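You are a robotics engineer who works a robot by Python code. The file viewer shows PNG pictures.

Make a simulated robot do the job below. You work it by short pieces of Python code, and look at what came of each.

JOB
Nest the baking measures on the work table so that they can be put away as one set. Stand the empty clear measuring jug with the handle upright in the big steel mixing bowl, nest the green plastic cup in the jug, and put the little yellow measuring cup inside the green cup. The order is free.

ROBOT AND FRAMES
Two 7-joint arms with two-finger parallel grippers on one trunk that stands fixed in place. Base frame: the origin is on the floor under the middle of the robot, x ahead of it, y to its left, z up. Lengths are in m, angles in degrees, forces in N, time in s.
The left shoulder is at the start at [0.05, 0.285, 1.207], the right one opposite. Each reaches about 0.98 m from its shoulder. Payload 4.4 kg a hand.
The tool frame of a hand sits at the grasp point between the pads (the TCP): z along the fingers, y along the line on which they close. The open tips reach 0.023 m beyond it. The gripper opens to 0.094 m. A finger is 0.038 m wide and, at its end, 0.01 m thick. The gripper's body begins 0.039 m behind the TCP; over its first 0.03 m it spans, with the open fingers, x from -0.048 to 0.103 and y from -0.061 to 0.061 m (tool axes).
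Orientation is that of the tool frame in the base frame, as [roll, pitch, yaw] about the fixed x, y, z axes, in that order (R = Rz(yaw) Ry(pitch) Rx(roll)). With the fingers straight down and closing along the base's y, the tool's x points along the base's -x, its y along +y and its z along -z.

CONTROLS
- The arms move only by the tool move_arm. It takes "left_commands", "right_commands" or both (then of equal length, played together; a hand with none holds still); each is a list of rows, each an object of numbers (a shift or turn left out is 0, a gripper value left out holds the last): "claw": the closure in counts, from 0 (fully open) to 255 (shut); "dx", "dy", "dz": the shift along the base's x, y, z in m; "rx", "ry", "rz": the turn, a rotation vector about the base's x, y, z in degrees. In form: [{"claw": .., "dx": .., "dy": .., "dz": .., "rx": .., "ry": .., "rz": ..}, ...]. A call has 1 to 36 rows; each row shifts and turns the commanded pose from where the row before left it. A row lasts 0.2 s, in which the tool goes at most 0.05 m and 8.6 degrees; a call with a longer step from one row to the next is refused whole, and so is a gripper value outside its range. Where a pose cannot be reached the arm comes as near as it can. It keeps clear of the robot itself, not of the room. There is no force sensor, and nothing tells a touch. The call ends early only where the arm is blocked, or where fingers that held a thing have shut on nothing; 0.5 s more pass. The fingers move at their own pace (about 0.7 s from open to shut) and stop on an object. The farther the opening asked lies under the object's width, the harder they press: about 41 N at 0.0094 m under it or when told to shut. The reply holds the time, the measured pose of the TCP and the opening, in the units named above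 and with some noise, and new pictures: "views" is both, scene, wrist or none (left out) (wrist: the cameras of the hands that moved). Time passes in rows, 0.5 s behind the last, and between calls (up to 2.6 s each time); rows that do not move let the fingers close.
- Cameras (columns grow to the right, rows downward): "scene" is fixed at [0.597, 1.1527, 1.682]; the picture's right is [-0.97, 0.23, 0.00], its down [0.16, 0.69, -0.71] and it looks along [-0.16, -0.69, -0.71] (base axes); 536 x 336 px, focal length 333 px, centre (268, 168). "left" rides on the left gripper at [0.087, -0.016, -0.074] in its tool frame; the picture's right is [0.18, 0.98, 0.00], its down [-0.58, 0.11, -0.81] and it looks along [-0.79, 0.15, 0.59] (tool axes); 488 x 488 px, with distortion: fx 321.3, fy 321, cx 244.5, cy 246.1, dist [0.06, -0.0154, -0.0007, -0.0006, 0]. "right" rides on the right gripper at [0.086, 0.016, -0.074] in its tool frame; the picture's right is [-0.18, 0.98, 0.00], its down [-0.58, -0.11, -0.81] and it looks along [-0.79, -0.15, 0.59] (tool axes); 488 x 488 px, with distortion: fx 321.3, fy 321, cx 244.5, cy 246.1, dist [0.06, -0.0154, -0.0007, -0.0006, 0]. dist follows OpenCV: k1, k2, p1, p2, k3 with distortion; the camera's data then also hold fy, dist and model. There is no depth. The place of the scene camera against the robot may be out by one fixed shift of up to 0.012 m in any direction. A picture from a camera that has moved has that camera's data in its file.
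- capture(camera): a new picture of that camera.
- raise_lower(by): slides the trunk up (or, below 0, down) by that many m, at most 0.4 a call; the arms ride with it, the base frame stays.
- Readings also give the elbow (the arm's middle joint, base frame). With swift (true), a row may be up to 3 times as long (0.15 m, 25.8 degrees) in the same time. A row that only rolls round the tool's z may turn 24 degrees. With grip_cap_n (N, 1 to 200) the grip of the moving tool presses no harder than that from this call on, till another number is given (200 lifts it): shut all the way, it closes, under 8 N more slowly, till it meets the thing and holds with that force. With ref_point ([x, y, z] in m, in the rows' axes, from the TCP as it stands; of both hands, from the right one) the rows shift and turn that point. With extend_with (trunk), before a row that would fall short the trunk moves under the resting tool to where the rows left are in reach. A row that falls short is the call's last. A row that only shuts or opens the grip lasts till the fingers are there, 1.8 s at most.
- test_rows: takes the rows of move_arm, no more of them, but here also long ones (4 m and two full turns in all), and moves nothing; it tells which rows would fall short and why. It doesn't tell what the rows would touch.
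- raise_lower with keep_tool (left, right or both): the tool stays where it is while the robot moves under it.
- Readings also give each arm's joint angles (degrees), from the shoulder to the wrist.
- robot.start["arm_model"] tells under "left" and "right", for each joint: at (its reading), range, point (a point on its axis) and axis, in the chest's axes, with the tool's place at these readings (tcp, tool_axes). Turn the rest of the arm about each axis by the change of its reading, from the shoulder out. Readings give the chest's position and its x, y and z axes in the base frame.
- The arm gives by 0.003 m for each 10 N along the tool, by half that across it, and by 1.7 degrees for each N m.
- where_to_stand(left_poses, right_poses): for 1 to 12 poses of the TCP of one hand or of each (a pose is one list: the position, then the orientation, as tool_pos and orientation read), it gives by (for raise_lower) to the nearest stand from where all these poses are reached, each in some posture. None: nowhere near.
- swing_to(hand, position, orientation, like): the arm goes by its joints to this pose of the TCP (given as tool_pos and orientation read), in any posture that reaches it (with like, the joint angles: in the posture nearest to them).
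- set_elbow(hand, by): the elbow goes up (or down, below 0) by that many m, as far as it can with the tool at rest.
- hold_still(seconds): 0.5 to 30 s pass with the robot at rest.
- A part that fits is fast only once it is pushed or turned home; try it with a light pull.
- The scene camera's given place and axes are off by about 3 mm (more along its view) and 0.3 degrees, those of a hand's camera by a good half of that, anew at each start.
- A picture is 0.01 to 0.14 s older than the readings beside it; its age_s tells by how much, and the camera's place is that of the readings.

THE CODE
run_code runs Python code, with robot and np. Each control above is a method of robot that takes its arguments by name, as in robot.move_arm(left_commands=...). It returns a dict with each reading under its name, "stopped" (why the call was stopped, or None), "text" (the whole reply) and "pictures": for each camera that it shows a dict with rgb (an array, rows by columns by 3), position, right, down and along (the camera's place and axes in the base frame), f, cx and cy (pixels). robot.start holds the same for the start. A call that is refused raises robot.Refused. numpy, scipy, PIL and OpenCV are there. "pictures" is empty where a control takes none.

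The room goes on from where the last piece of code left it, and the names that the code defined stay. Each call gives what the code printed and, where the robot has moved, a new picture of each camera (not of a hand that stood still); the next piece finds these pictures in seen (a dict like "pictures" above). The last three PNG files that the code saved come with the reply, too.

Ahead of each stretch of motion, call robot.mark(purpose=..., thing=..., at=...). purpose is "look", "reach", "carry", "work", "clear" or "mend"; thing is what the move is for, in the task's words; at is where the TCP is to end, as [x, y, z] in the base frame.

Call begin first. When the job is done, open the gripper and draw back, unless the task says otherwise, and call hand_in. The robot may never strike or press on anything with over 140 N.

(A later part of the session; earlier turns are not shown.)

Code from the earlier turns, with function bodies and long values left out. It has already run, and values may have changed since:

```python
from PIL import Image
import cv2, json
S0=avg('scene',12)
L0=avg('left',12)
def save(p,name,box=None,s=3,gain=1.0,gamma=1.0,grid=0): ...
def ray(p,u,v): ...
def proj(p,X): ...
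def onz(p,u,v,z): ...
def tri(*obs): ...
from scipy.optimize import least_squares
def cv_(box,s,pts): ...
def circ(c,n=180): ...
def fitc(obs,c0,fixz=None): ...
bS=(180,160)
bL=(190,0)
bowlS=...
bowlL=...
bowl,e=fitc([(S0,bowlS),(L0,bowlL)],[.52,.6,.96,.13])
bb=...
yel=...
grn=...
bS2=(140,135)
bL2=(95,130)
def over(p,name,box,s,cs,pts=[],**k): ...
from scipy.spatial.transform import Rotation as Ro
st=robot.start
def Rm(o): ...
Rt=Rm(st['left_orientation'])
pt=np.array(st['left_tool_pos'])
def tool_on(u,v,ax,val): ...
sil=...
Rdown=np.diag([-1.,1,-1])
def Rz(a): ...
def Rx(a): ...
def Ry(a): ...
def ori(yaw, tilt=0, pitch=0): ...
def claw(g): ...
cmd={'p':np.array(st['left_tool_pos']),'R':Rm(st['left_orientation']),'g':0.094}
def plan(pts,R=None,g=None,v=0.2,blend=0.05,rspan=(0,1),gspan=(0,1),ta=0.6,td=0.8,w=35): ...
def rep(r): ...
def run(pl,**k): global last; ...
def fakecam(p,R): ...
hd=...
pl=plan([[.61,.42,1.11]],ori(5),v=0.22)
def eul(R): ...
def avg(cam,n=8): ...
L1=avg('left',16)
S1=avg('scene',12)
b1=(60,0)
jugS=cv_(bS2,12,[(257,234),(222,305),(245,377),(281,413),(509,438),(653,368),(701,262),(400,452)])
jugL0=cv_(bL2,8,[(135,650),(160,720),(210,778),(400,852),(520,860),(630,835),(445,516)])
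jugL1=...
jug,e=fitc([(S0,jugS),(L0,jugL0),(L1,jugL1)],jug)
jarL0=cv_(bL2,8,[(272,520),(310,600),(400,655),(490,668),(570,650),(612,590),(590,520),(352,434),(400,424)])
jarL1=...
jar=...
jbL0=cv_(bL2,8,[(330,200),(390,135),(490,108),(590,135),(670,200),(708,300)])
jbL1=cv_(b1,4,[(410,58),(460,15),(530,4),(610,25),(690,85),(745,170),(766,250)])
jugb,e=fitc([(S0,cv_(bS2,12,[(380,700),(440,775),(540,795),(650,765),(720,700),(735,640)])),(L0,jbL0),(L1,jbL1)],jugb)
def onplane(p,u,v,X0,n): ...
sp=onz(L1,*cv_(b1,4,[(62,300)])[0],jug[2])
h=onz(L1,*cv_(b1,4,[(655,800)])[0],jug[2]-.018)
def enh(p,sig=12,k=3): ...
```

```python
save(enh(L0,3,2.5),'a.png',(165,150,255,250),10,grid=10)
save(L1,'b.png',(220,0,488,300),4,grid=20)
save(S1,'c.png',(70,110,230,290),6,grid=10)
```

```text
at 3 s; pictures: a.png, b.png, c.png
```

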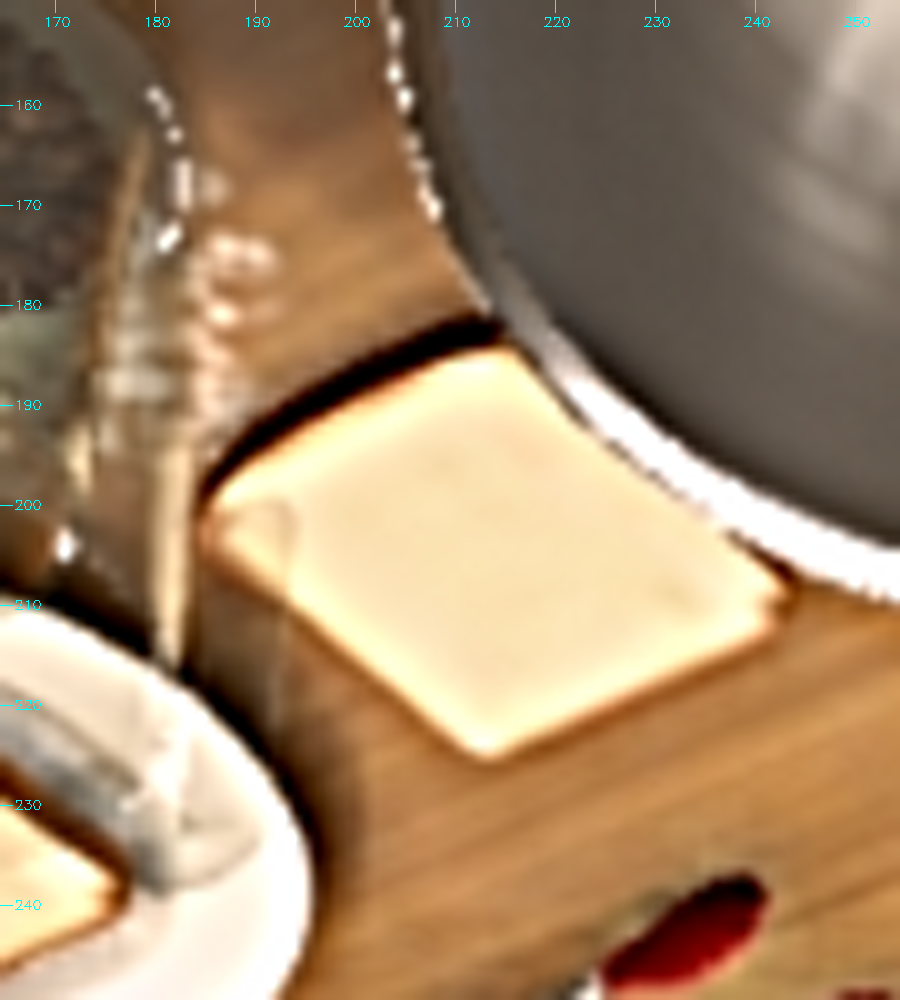

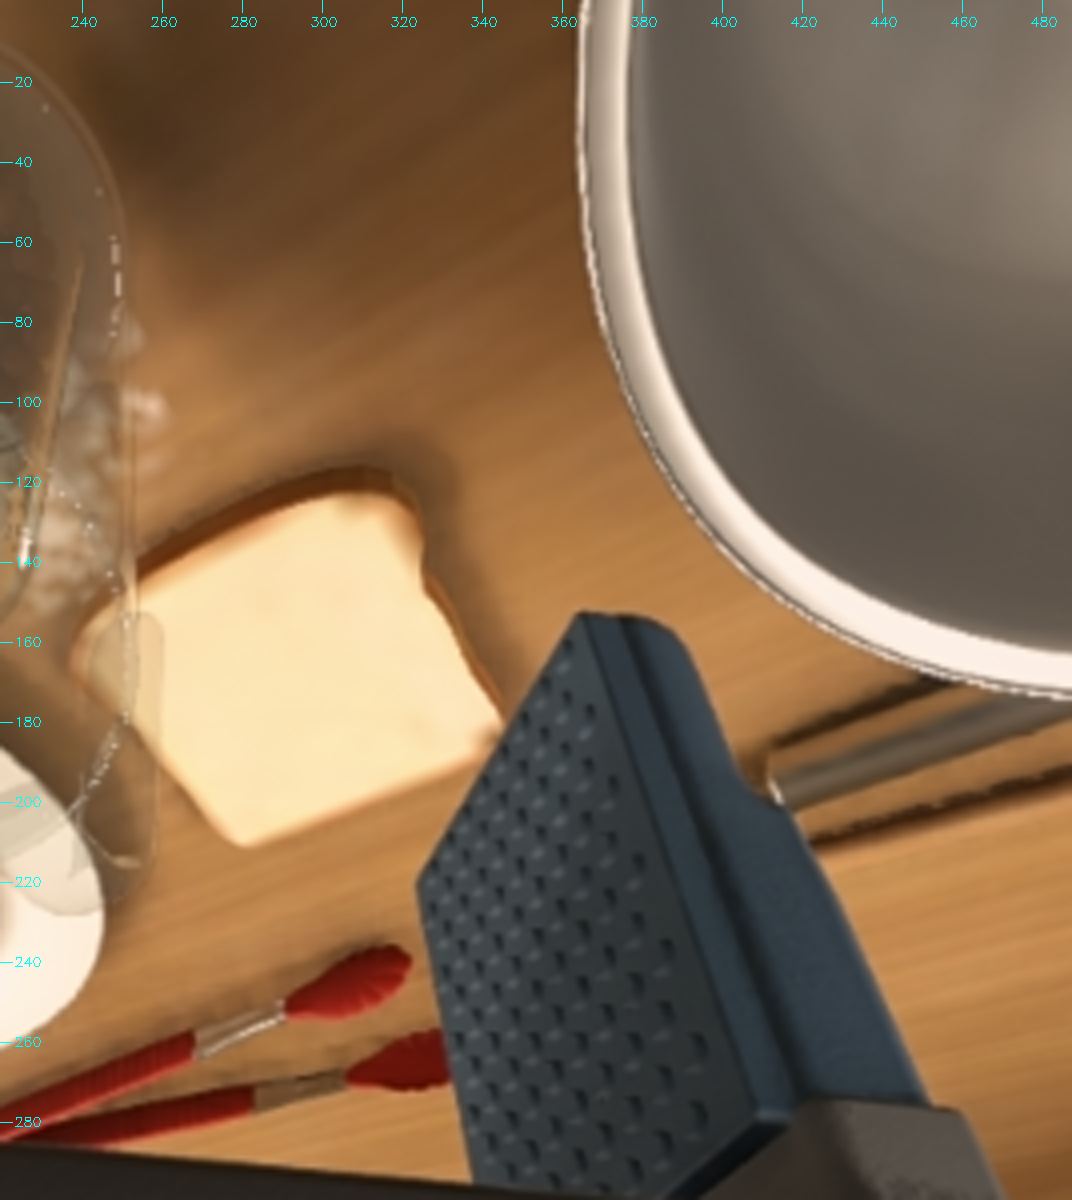

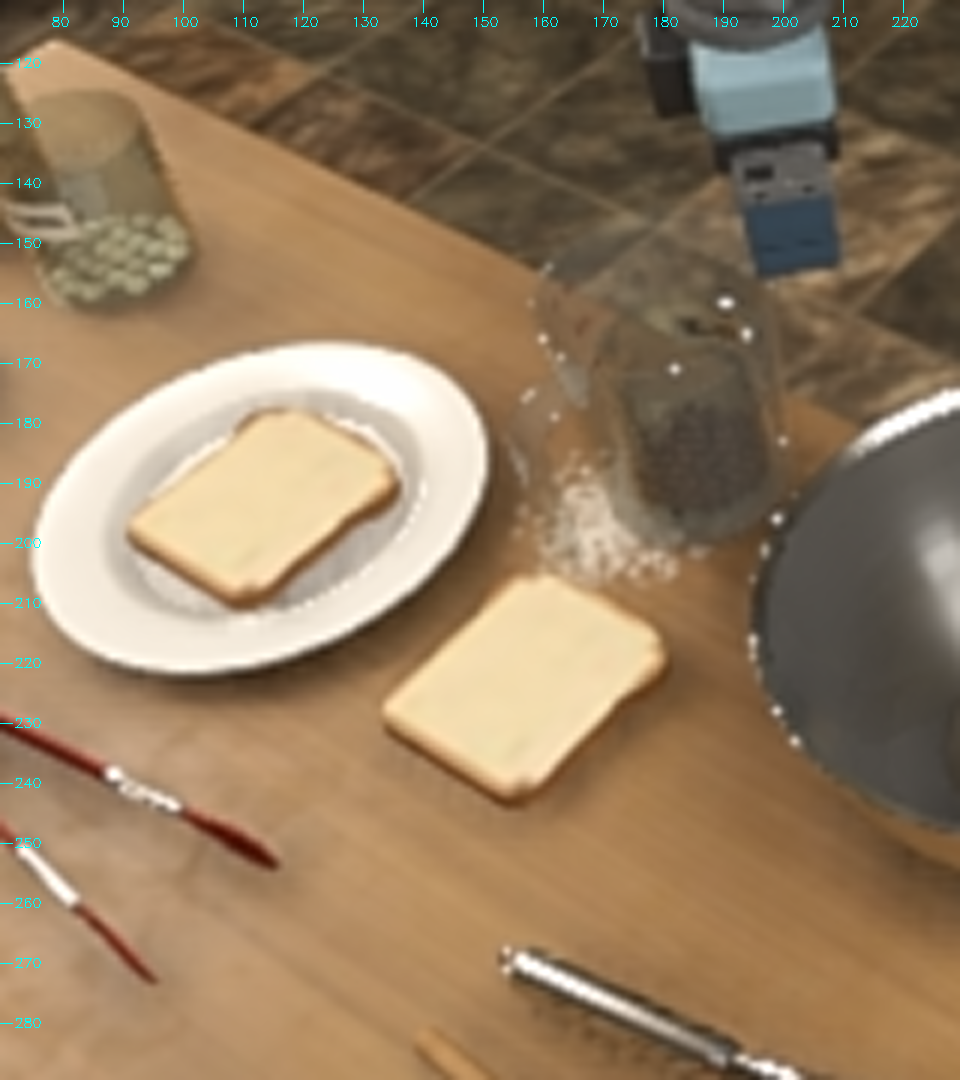

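```python
# nominal mount from start
Mp=Rt.T@(L0['position']-pt); MR=Rt.T@np.stack([L0['right'],L0['down'],L0['along']],1)
print(Mp,MR)
def toolpose(p):
    C=np.stack([p['right'],p['down'],p['along']],1);R=C@np.linalg.inv(MR);return p['position']-R@Mp,R
V={'S':S0,'L0':L0,'L1':L1}
CO={ 'bowl':[('S',bowlS),('L0',bowlL),('L1',cv_((220,0),4,[(579,10),(576,150),(590,290),(635,420),(700,530),(790,612),(920,672),(1060,701)]))],
 'floor':[('S',cv_(bS,6,[(400,350),(490,380),(516,440),(503,490),(320,382),(287,445),(310,508)])),('L0',cv_(bL,4,[(390,304),(470,328),(510,410),(470,510),(360,550),(280,515),(254,440),(300,340)]))],
 'yel':[('S',cv_(bS,6,[(738,680),(789,699),(809,748),(791,794),(742,812),(691,794),(671,745),(689,700)])),('L0',cv_(bL,4,[(1085,264),(1122,276),(1133,305),(1105,370),(1050,412),(1000,424),(962,410),(950,375),(975,320),(1025,280)]))],
 'grn':[('S',cv_(bS,6,[(920,373),(989,399),(1021,458),(994,511),(935,528),(866,502),(836,445),(861,394)])),('L0',cv_(bL,4,[(990,0),(970,60),(968,110),(995,165),(1050,185),(1120,172),(1185,135)]))],
 'jug':[('S',jugS),('L0',jugL0),('L1',jugL1)],
 'jar':[('L0',jarL0),('L1',jarL1)]}
C0={'bowl':bowl,'floor':bb,'yel':yel,'grn':grn,'jug':jug,'jar':jar}
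c1=lambda b,s,q:cv_(b,s,[q])[0]
PO={'bc':[('S',c1(bS,6,(402,447))),('L0',c1(bL,4,(381,436)))],
 'bread':[('S',c1((70,110),6,(383,711))),('L0',c1((165,150),10,(487,760))),('L1',c1((220,0),4,(245,847)))],
 'tong':[('S',c1((70,110),6,(278,865))),('L0',c1((165,150),10,(758,880))),('L1',c1((220,0),4,(408,955)))],
 'tongj':[('S',c1((70,110),6,(183,813))),('L1',c1((220,0),4,(196,1047)))],
 'whisk':[('S',c1((70,110),6,(503,957))),('L1',c1((220,0),4,(770,778)))]}
FO=[('L0',(.019,1,.094),c1((320,140),6,(380,94))),('L0',(-.019,1,.094),c1((320,140),6,(113,497))),('L0',(.019,-1,.094),c1((0,90),6,(586,106))),('L0',(-.019,-1,.094),c1((0,90),6,(691,610))),
 ('L1',(.019,1,.0802),c1((220,0),4,(579,611))),('L1',(-.019,1,.0802),c1((220,0),4,(416,885))),('L1',(.019,-1,.0802),c1(b1,4,(251,450))),('L1',(-.019,-1,.0802),c1(b1,4,(296,778)))]
SO=[('L0',(-.019,.047+.0095,.022),c1((285,0),11,(355,968))),('L0',(.019,.047+.0095,.022),c1((285,0),11,(532,957))),('L1',(-.019,.04+.0095,.022),c1((70,110),6,(757,278))),('L1',(.019,.04+.0095,.022),c1((70,110),6,(838,266)))]
def corr(p,x,scene=None):
    q=dict(p);C=np.stack([p['right'],p['down'],p['along']],1)
    if 'dist' not in p:
        q['position']=p['position']+x[0:3];C=C@Ro.from_rotvec(x[3:6]).as_matrix()
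    else:
        tp,R=toolpose(p);q['position']=p['position']+R@x[6:9];C=C@Ro.from_rotvec(x[9:12]).as_matrix()
    q['right'],q['down'],q['along']=C.T;return q
def rays(p,pts):
    pts=np.array(pts,float)
    if 'dist' in p:
        K=np.array([[p['f'],0,p['cx']],[0,p['fy'],p['cy']],[0,0,1]]);xy=cv2.undistortPoints(pts[:,None],K,np.array(p['dist']))[:,0]
    else: xy=(pts-[p['cx'],p['cy']])/p['f']
    return xy[:,:1]*p['right']+xy[:,1:]*p['down']+p['along']
def cres(p,pts,c):
    d=rays(p,pts);t=(c[2]-p['position'][2])/d[:,2];X=p['position']+d*t[:,None]
    return (np.hypot(X[:,0]-c[0],X[:,1]-c[1])-c[3])/t*p['f']
def ba(verbose=True):
    ck=list(CO);pk=list(PO)
    x0=np.r_[np.zeros(14),np.concatenate([C0[k] for k in ck]),np.concatenate([tri(*[(V[v],*q) for v,q in PO[k]])[0] for k in pk])]
    def res(x,show=False):
        W={k:corr(p,x) for k,p in V.items()}
        out={'prior':np.r_[x[0:3]/.007,x[3:6]/.005,x[6:9]/.002,x[9:12]/.003,x[12]/.001,x[13]/.0007]}
        for i,k in enumerate(ck):
            for j,(v,pts) in enumerate(CO[k]): out[k+v+str(j)]=cres(W[v],pts,x[14+4*i:18+4*i])/.7
        o=14+4*len(ck)
        for i,k in enumerate(pk): out[k]=np.concatenate([(proj(W[v],x[o+3*i:o+3*i+3])[0]-q)/.8 for v,q in PO[k]])
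        f=[]
        for v,(a,s,g),q in FO:
            tp,R=toolpose(V[v]);f+=list(proj(W[v],tp+R@np.array([a,s*(g/2+x[12]),.023+x[13]]))[0]-q)
        out['f']=np.array(f)/1.2;f=[]
        for v,X,q in SO:
            tp,R=toolpose(V[v]);f+=list(proj(W['S'],tp+R@np.array(X))[0]-q)
        out['s']=np.array(f)/.7
        if show: print({k:round(float(np.sqrt(np.mean(r**2))),2) for k,r in out.items()})
        return np.concatenate(list(out.values()))
    r=least_squares(res,x0,x_scale=0.001,loss='soft_l1',f_scale=1.5);x=r.x
    sd=np.sqrt(np.diag(np.linalg.inv(r.jac.T@r.jac)))
    res(x,True);print('cal',x[:14],'\nsd',sd[:14])
    G={k:x[14+4*i:18+4*i] for i,k in enumerate(ck)};o=14+4*len(ck)
    for i,k in enumerate(ck): print(k,G[k],sd[14+4*i:18+4*i])
    for i,k in enumerate(pk): G[k]=x[o+3*i:o+3*i+3];print(k,G[k])
    return x[:14],G
cal,G=ba()
W={k:corr(p,cal) for k,p in V.items()}
X,e=tri((W['L0'],*c1((165,150),10,(262,520))),(W['L1'],*c1((195,90),8,(455,560))));print('handle end',X,e,np.hypot(*(X-G['jug'][:3])[:2]),np.degrees(np.arctan2(*(X-G['jug'][:3])[1::-1])))
X,e=tri((W['S'],*c1(bS2,12,(270,800))),(W['L1'],*c1((195,90),8,(455,560))));print('handle end',X,e,np.hypot(*(X-G['jug'][:3])[:2]),np.degrees(np.arctan2(*(X-G['jug'][:3])[1::-1])))
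for z in np.arange(.857,.985,.01):
    rs=[np.hypot(*(onz(corr(p,cal),*q,z)[:2]-G['bowl'][:2])) for p,q in sil]; print(round(z,3),round(min(rs[:7]),4),round(min(rs[7:]),4))
```

```text
[ 0.0866 -0.0159 -0.0742] [[ 0.1846 -0.5829 -0.7913]
 [ 0.9829  0.1087  0.1491]
 [-0.0009 -0.8052  0.5929]]
{'prior': 0.88, 'bowlS0': 0.63, 'bowlL01': 1.68, 'bowlL12': 0.43, 'floorS0': 0.41, 'floorL01': 0.48, 'yelS0': 0.44, 'yelL01': 0.49, 'grnS0': 0.5, 'grnL01': 0.75, 'jugS0': 0.43, 'jugL01': 0.79, 'jugL12': 0.74, 'jarL00': 1.14, 'jarL11': 0.69, 'bc': 0.21, 'bread': 0.15, 'tong': 0.56, 'tongj': 8.21, 'whisk': 2.57, 'f': 0.79, 's': 0.79}
cal [-0.0051  0.001   0.0007  0.0012 -0.0008  0.0008 -0.0029  0.0016  0.0022
 -0.0059  0.0006 -0.0003  0.0014  0.0003] 
sd [0.0036 0.0029 0.0029 0.0039 0.0038 0.0027 0.0006 0.0003 0.001  0.0014
 0.0012 0.0021 0.0004 0.0007]
bowl [0.5261 0.6006 0.9874 0.1298] [0.0007 0.0007 0.0013 0.0003]
floor [0.526  0.6008 0.8657 0.055 ] [0.0011 0.001  0.0021 0.0004]
yel [0.4242 0.8099 0.9172 0.0285] [0.0011 0.0013 0.0019 0.0003]
grn [0.3208 0.7312 0.9773 0.0384] [0.0011 0.0011 0.0017 0.0005]
jug [0.6846 0.388  1.0067 0.0591] [0.0011 0.0004 0.0014 0.0004]
jar [0.6844 0.3857 0.9639 0.0392] [0.0018 0.0006 0.0027 0.0004]
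bc [0.5266 0.6014 0.8628]
bread [0.8442 0.5133 0.8759]
tong [0.8871 0.5887 0.8735]
tongj [0.9373 0.5207 0.8955]
whisk [0.7768 0.663  0.8723]
handle end [0.7604 0.4552 0.8857] [np.float64(4.80939434425528e-05), np.float64(4.809394344258275e-05)] 0.10130255393674122 41.58343313312279
handle end [0.754  0.4529 0.8984] [np.float64(0.003083240641770348), np.float64(0.003083240641770263)] 0.09507492853315266 43.07569567066278
0.857 0.071 0.078
0.867 0.0768 0.0826
0.877 0.0826 0.0871
0.887 0.0884 0.0917
0.897 0.0942 0.0963
0.907 0.1001 0.1009
0.917 0.1056 0.1049
0.927 0.1095 0.1086
0.937 0.113 0.1125
0.947 0.1167 0.1164
0.957 0.1207 0.1205
0.967 0.1249 0.1246
0.977 0.1293 0.1286
at 3 s; pictures: none, as the robot has not moved
```

```python
del PO['tongj'],PO['whisk']
cal,G=ba()
J=G['jug'].copy(); JAR0=G['jar'].copy()
gp=np.array([J[0]+.0005,J[1]+.0565,J[2]-.011]);print(gp)
robot.mark(purpose='reach',thing='clear measuring jug',at=list(map(float,gp)))
r=run(plan([gp+[0,.006,.075],gp],ori(0,-4.3),g=0.03,gspan=(0,.45),v=0.13,blend=0.036))
L2=avg('left',6); S2=avg('scene',6)
over(corr(L2,cal),'a.png',(0,0,488,320),2.5,[J,JAR0],gamma=.8)
over(corr(S2,cal),'b.png',(130,115,230,220),9,[J],gamma=.8)
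```

```text
{'prior': 0.86, 'bowlS0': 0.62, 'bowlL01': 1.68, 'bowlL12': 0.43, 'floorS0': 0.42, 'floorL01': 0.48, 'yelS0': 0.44, 'yelL01': 0.49, 'grnS0': 0.51, 'grnL01': 0.76, 'jugS0': 0.47, 'jugL01': 0.8, 'jugL12': 0.75, 'jarL00': 1.15, 'jarL11': 0.69, 'bc': 0.22, 'bread': 0.18, 'tong': 0.56, 'f': 0.77, 's': 0.76}
cal [-0.0046  0.0011  0.0009  0.0011 -0.0003  0.0001 -0.0028  0.0016  0.0021
 -0.0057  0.0008 -0.0004  0.0015  0.0003] 
sd [0.0035 0.0029 0.0029 0.0039 0.0037 0.0027 0.0006 0.0003 0.001  0.0014
 0.0012 0.0021 0.0004 0.0007]
bowl [0.5261 0.6007 0.9873 0.1299] [0.0007 0.0007 0.0013 0.0003]
floor [0.5259 0.6009 0.8655 0.055 ] [0.0011 0.001  0.0021 0.0004]
yel [0.424  0.81   0.9172 0.0285] [0.0011 0.0013 0.0019 0.0003]
grn [0.3206 0.7313 0.9773 0.0384] [0.0011 0.0011 0.0016 0.0005]
jug [0.6847 0.388  1.0065 0.0591] [0.0011 0.0005 0.0014 0.0004]
jar [0.6843 0.3857 0.964  0.0393] [0.0018 0.0006 0.0027 0.0004]
bc [0.5265 0.6015 0.8627]
bread [0.8443 0.5134 0.8757]
tong [0.8871 0.5888 0.8733]
[0.6852 0.4445 0.9955]
stopped None t 5.2 pos [0.6866, 0.4445, 0.9961] ori [-175.7, -0.1, 179.8] gap 0.0295 
 joints [-61.2, 140.3, 30.8, 78.4, 129.0, -58.4, 14.8] elbow [0.3467, 0.5451, 1.3518] chest [0.0002, 0.0002, 1.2074]
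 err mm [1.3831 0.0402 0.5532] deg [ 0.0002  0.1    -0.2   ]
at 5 s; pictures: scene, left, a.png, b.png
```

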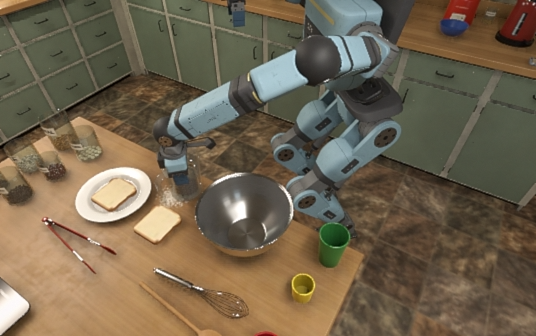

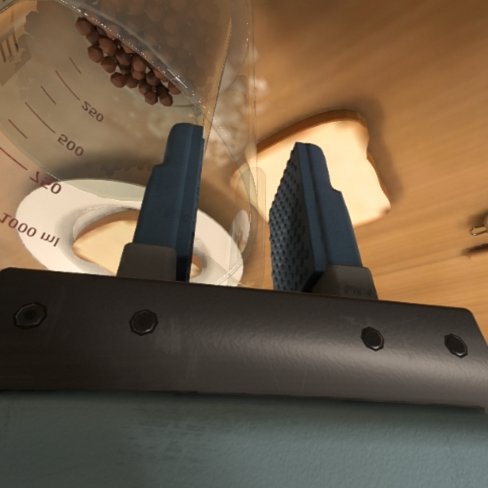

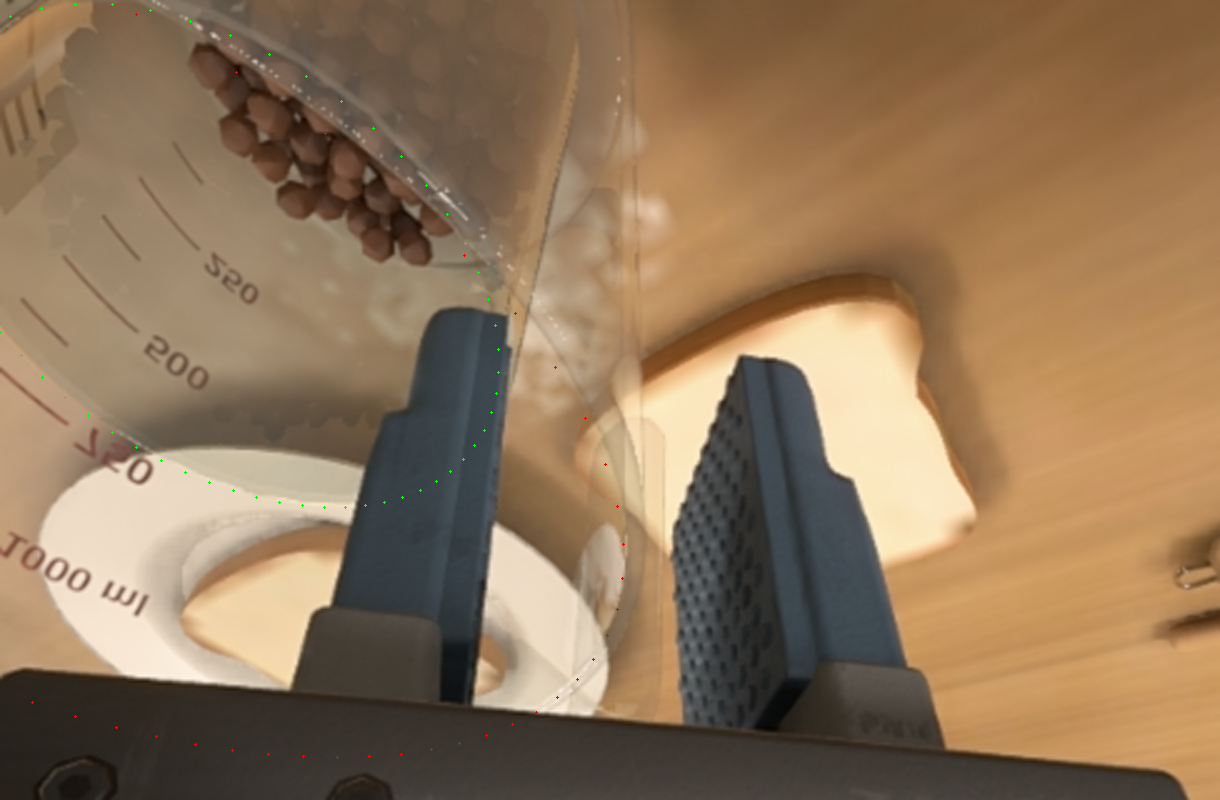

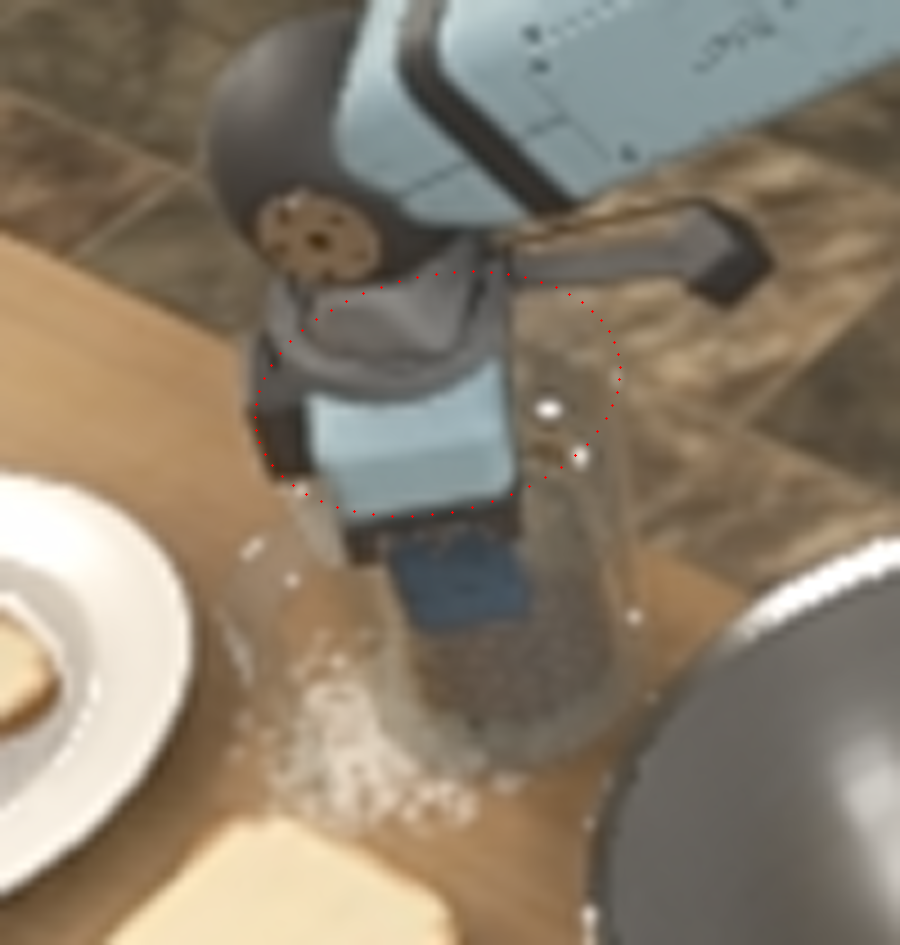

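```python
def grip(g,steps=1,**k):
    global last
    rows=[{'claw':claw(cmd['g']+(g-cmd['g'])*(i+1)/steps)} for i in range(steps)]
    last=robot.move_arm(left_commands=rows,**k);cmd['g']=g;rep(last);return last
r=grip(0.0,3)
L3=avg('left',6)
if 0.0008<r['left_finger_gap']<0.012:
    robot.mark(purpose='carry',thing='clear measuring jug',at=[0.518,0.650,1.0])
    r=run(plan([cmd['p']+[0,0,.025]],v=0.05))
L4=avg('left',6); S4=avg('scene',8)
a=save(L3,'a.png',(0,0,488,320),2,gamma=.8);b=save(L4,'a.png',(0,0,488,320),2,gamma=.8);Image.fromarray(np.vstack([a,b])).save('a.png')
over(corr(S4,cal),'b.png',(130,115,230,220),9,[J+[0,0,.025,0],np.array([J[0],J[1],.867+.025,.05])],gamma=.8)
```

```text
stopped None t 6.6 pos [0.6865, 0.4444, 0.9959] ori [-176.0, -0.1, 179.9] gap 0.0061 
 joints [-61.1, 140.5, 30.7, 78.5, 128.9, -58.3, 15.0] elbow [0.3484, 0.5436, 1.3501] chest [0.0003, 0.0001, 1.2073]
 err mm [ 1.2831 -0.0598  0.3532] deg [ 0.3001  0.0997 -0.1003]
stopped None t 8.2 pos [0.6863, 0.4453, 1.0208] ori [-176.1, -0.1, 179.9] gap 0.0061 
 joints [-58.8, 140.1, 30.9, 78.9, 129.0, -60.6, 15.1] elbow [0.3392, 0.5459, 1.3645] chest [0.0007, 0.0005, 1.2073]
 err mm [1.0831 0.8402 0.2532] deg [ 0.4001  0.0997 -0.1003]
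at 8 s; pictures: scene, left, a.png, b.png
```

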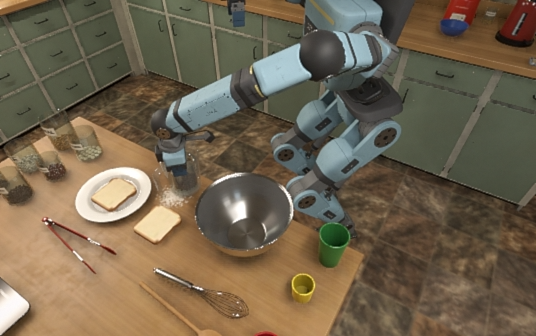

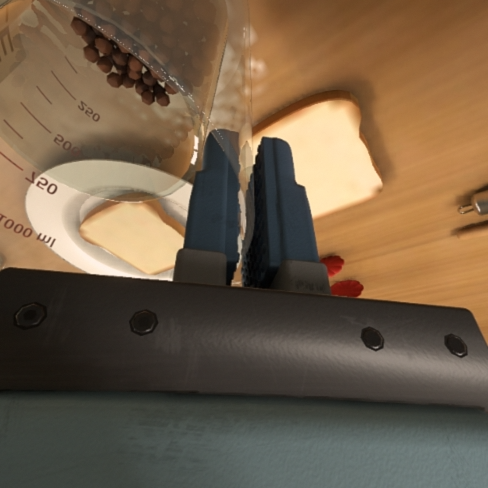

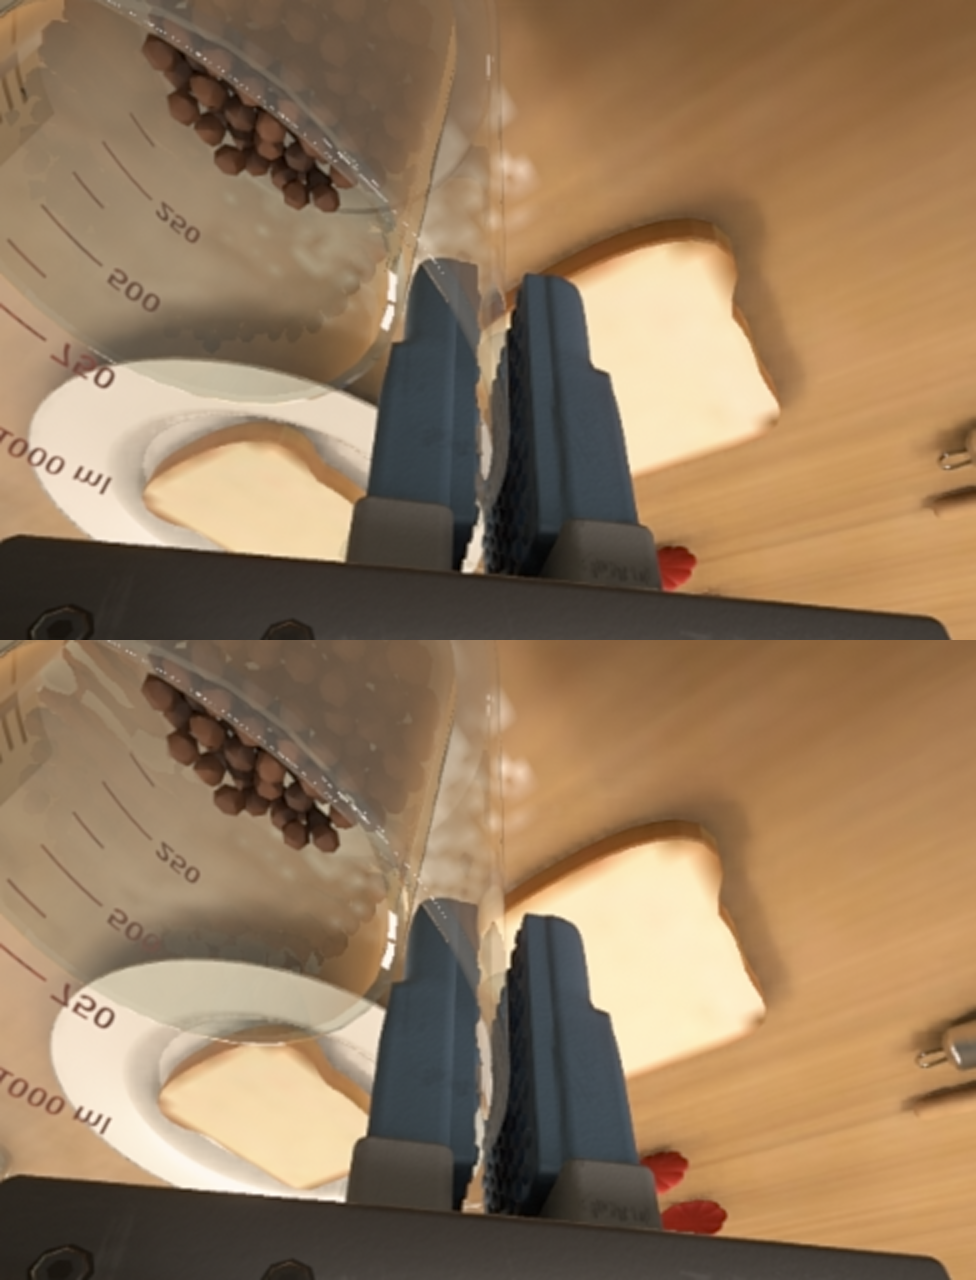

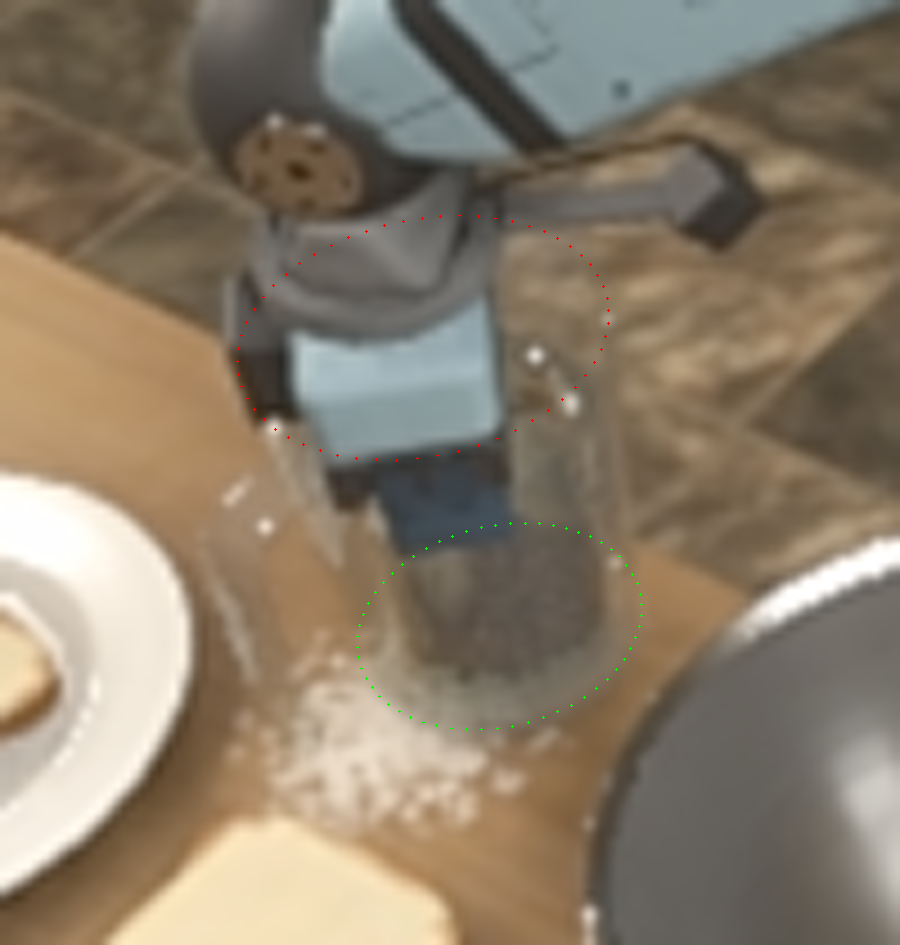

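```python
tp=np.array([.5212,.6535,gp[2]+.004])
pl=plan([[cmd['p'][0],cmd['p'][1],1.165],[tp[0],tp[1],1.165],tp+[0,0,.025]],v=0.16,blend=[0.045,0.06],ta=0.8,td=1.0)
print(len(pl[0]),robot.test_rows(left_commands=pl[0])['text'])
X=cmd['p'].copy()
for row in pl[0]:
    X=X+[row['dx'],row['dy'],row['dz']];c=X-[.0015,.0585,.1355];print(np.round([np.hypot(*(c[:2]-G['bowl'][:2])),c[2]],3),end=' ')
```

```text
21 every row is in reach
[0.266 0.887] [0.266 0.896] [0.266 0.918] [0.266 0.947] [0.266 0.978] [0.262 1.008] [0.239 1.027] [0.208 1.03 ] [0.177 1.03 ] [0.146 1.03 ] [0.115 1.03 ] [0.084 1.03 ] [0.054 1.029] [0.025 1.021] [0.01  0.997] [0.009 0.966] [0.009 0.937] [0.009 0.912] [0.009 0.897] [0.009 0.89 ] [0.009 0.889]
at 8 s; pictures: scene
```

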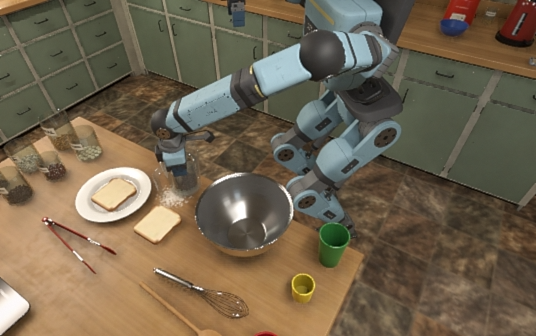

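```python
robot.mark(purpose='carry',thing='clear measuring jug',at=list(map(float,tp)))
r=run(pl)
L5=avg('left',6); S5=avg('scene',10)
c=np.array(r['left_tool_pos'])-[.0015,.0585,.1355]
cs=[np.array([c[0],c[1],c[2]+.1465,.059]),np.array([c[0],c[1],c[2]+.006,.05]),G['floor'],G['bowl']]
over(corr(L5,cal),'a.png',(0,0,488,320),2.5,cs,gamma=.8)
over(corr(S5,cal),'b.png',(185,150,305,270),9,cs,gamma=.8)
save(enh(S5,3,2),'c.png',(185,150,305,270),9,gamma=.8,grid=10)
```

```text
stopped None t 12.9 pos [0.5212, 0.6537, 1.0232] ori [-175.7, -0.1, 180.0] gap 0.0061 
 joints [-35.0, 106.7, 18.4, 90.5, 108.7, -72.2, 4.5] elbow [0.1378, 0.6875, 1.3005] chest [0.0006, 0.0005, 1.2075]
 err mm [ 0.      0.2    -1.3468] deg [-0.   0.1 -0. ]
at 13 s; pictures: scene, left, a.png, b.png, c.png
```

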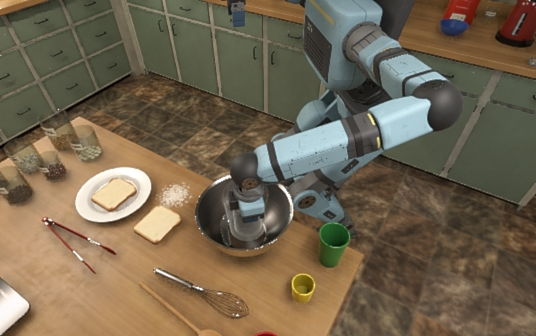

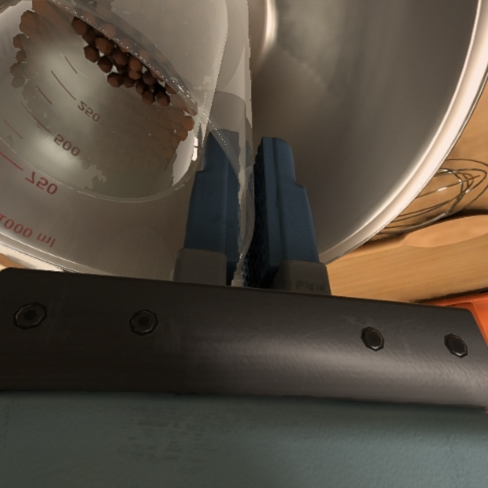

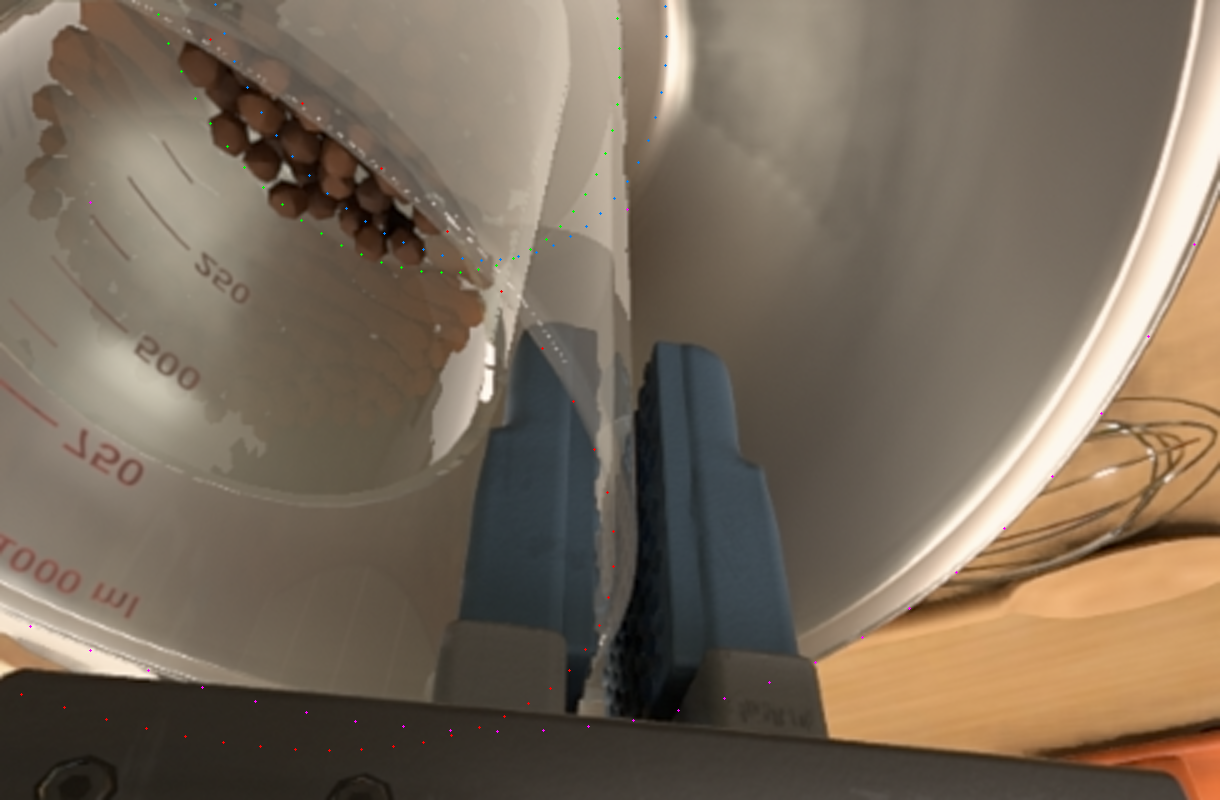

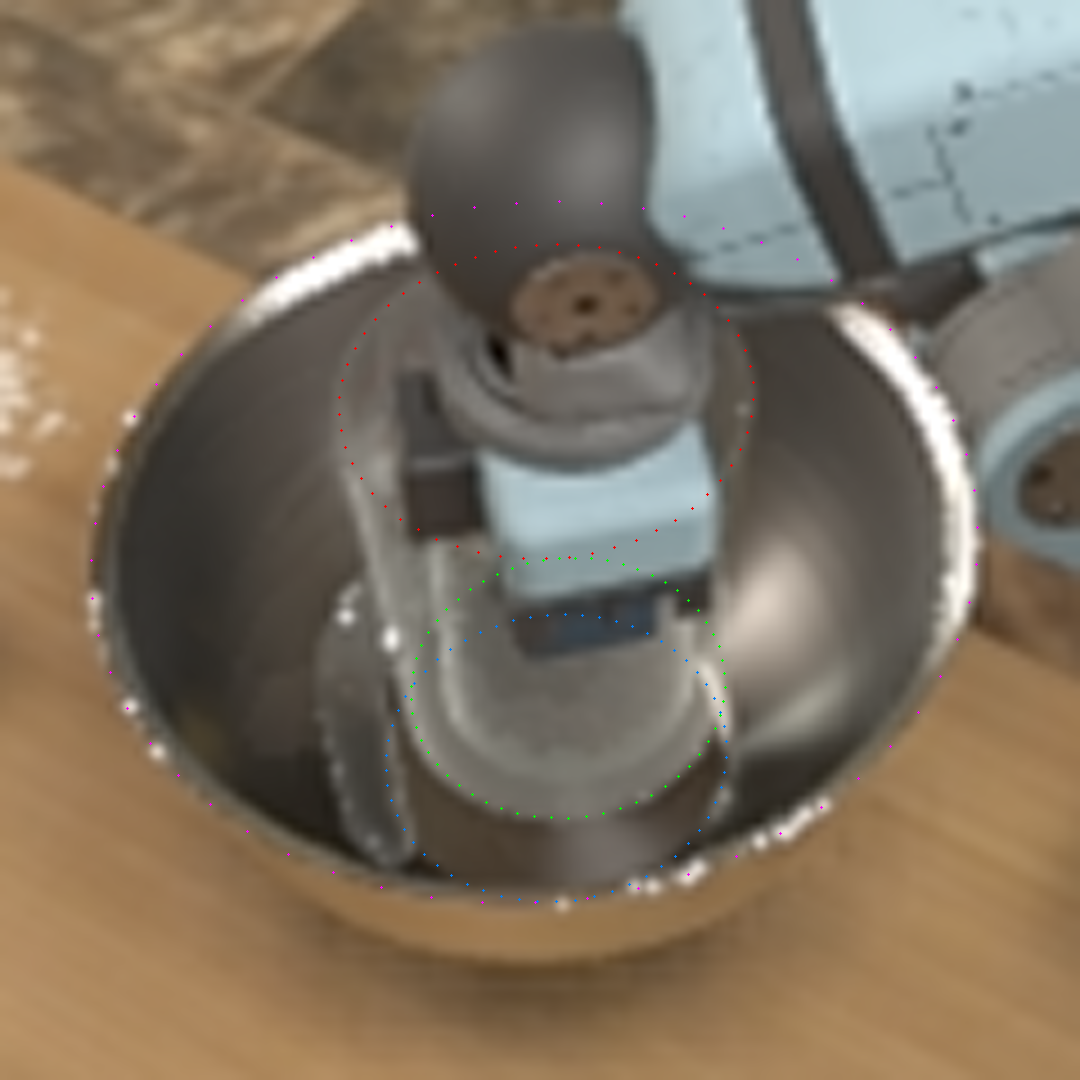

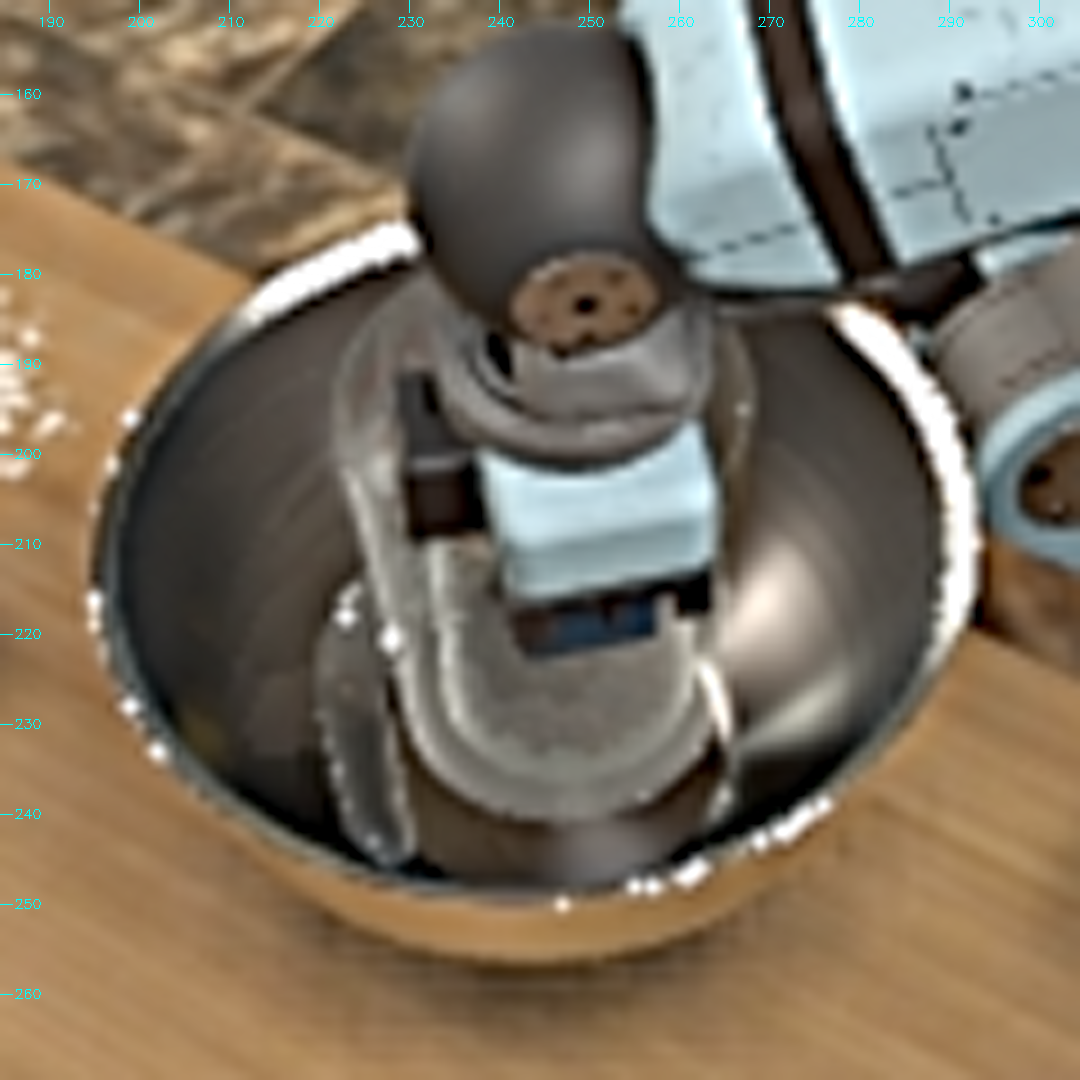

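```python
def shifted(p,d):
    q=corr(p,cal);q['position']=q['position']-d;return q
j0=np.array([J[0],J[1],J[2]-.1465])
X,e=tri((shifted(S5,c),*c1((185,150),9,(390,848))),(shifted(L1,j0),*c1((195,90),8,(455,560))));print(X,e,np.hypot(*X[:2]),np.degrees(np.arctan2(X[1],X[0])))
for ang in (42,45):
  e_=np.array([np.cos(np.radians(ang)),np.sin(np.radians(ang)),0]);n_=np.array([-e_[1],e_[0],0])
  for q in cv_((185,150),9,[(390,848),(385,866),(370,780),(352,690)]):
    X=onplane(shifted(S5,c),*q,np.zeros(3),n_);print(ang,round(X@e_,3),round(X[2],3))
V['L5']=L5
CO['bowl'].append(('L5',cv_((0,0),2.5,[(1218,200),(1180,285),(1130,375),(1075,452),(1010,527),(950,580),(880,624),(815,658),(180,681),(90,648),(10,610)])))
CO['floor'].append(('L5',cv_((0,0),2.5,[(667,10),(668,55),(660,105),(645,150)])))
cal,G=ba()
```

```text
[0.0652 0.0668 0.0379] [np.float64(0.000933775486300698), np.float64(0.0009337754863006937)] 0.09328998581152179 45.69668411249629
42 0.087 0.023
42 0.09 0.017
42 0.09 0.063
42 0.092 0.109
45 0.091 0.033
45 0.094 0.028
45 0.095 0.073
45 0.096 0.119
{'prior': 0.82, 'bowlS0': 0.6, 'bowlL01': 1.73, 'bowlL12': 0.48, 'bowlL53': 2.2, 'floorS0': 0.46, 'floorL01': 0.46, 'floorL52': 0.16, 'yelS0': 0.44, 'yelL01': 0.49, 'grnS0': 0.5, 'grnL01': 0.75, 'jugS0': 0.5, 'jugL01': 0.85, 'jugL12': 0.76, 'jarL00': 1.23, 'jarL11': 0.72, 'bc': 0.22, 'bread': 0.16, 'tong': 0.6, 'f': 0.74, 's': 0.71}
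cal [-0.0042  0.0027  0.0018  0.0011 -0.0001 -0.0007 -0.0028  0.0014  0.0018
 -0.0048  0.0018 -0.0005  0.0016  0.0003] 
sd [0.0035 0.0027 0.0027 0.0038 0.0037 0.0026 0.0006 0.0003 0.0009 0.0011
 0.001  0.0016 0.0004 0.0007]
bowl [0.526  0.6014 0.9866 0.1302] [0.0007 0.0004 0.0009 0.0001]
floor [0.5258 0.6013 0.8646 0.055 ] [0.001  0.0005 0.0018 0.0003]
yel [0.4237 0.8109 0.9164 0.0285] [0.001  0.001  0.0016 0.0003]
grn [0.3201 0.7319 0.9767 0.0385] [0.001  0.0009 0.0014 0.0005]
jug [0.6852 0.388  1.0058 0.0593] [0.001  0.0004 0.0013 0.0004]
jar [0.6848 0.3856 0.963  0.0394] [0.0018 0.0006 0.0026 0.0004]
bc [0.5264 0.602  0.8617]
bread [0.8449 0.5139 0.8746]
tong [0.8878 0.5896 0.8723]
at 13 s; pictures: none, as the robot has not moved
```

```python
r=run(plan([[.5212,.654,.998]],v=0.04))
L6=avg('left',6); S6=avg('scene',8)
a=save(L5,'a.png',(0,0,488,320),2,gamma=.8);b=save(L6,'a.png',(0,0,488,320),2,gamma=.8);Image.fromarray(np.vstack([a,b])).save('a.png')
c=np.array(r['left_tool_pos'])-[.0015,.0585,.1355]
cs=[np.array([c[0],c[1],c[2]+.1465,.059]),np.array([c[0],c[1],c[2]+.006,.05]),G['floor'],G['bowl']]
over(corr(S6,cal),'b.png',(185,150,305,270),9,cs,gamma=.8)
def shiftpx(A,B,box):
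    a=A['rgb'].mean(2).astype(np.float32);b=B['rgb'].mean(2).astype(np.float32)
    a=a-cv2.GaussianBlur(a,(0,0),4);b=b-cv2.GaussianBlur(b,(0,0),4)
    x0,y0,x1,y1=box;m=8;b=np.pad(b,m)
    R=cv2.matchTemplate(b[y0:y1+2*m,x0:x1+2*m],a[y0:y1,x0:x1],cv2.TM_CCOEFF_NORMED)
    R=cv2.resize(R,None,fx=10,fy=10,interpolation=cv2.INTER_CUBIC);_,mx,_,l=cv2.minMaxLoc(R)
    return round((l[0]+.5)/10-.5-m,1),round((l[1]+.5)/10-.5-m,1),round(mx,2)
for bx in [(72,95,104,126),(0,210,60,250),(100,50,175,110)]: print(shiftpx(L5,L6,bx))
```

```text
stopped None t 14.4 pos [0.5217, 0.6532, 1.0023] ori [-175.4, 0.3, 179.8] gap 0.0061 
 joints [-38.1, 106.9, 18.6, 90.0, 109.1, -69.2, 3.7] elbow [0.1443, 0.6853, 1.2983] chest [-0.0003, -0.0002, 1.2076]
 err mm [ 0.5 -0.8  4.3] deg [-0.3005 -0.2995 -0.2008]
(-0.2, -0.1, 0.96)
(0.1, -0.2, 0.53)
(-0.3, 0.2, 0.86)
at 14 s; pictures: scene, left, a.png, b.png
```

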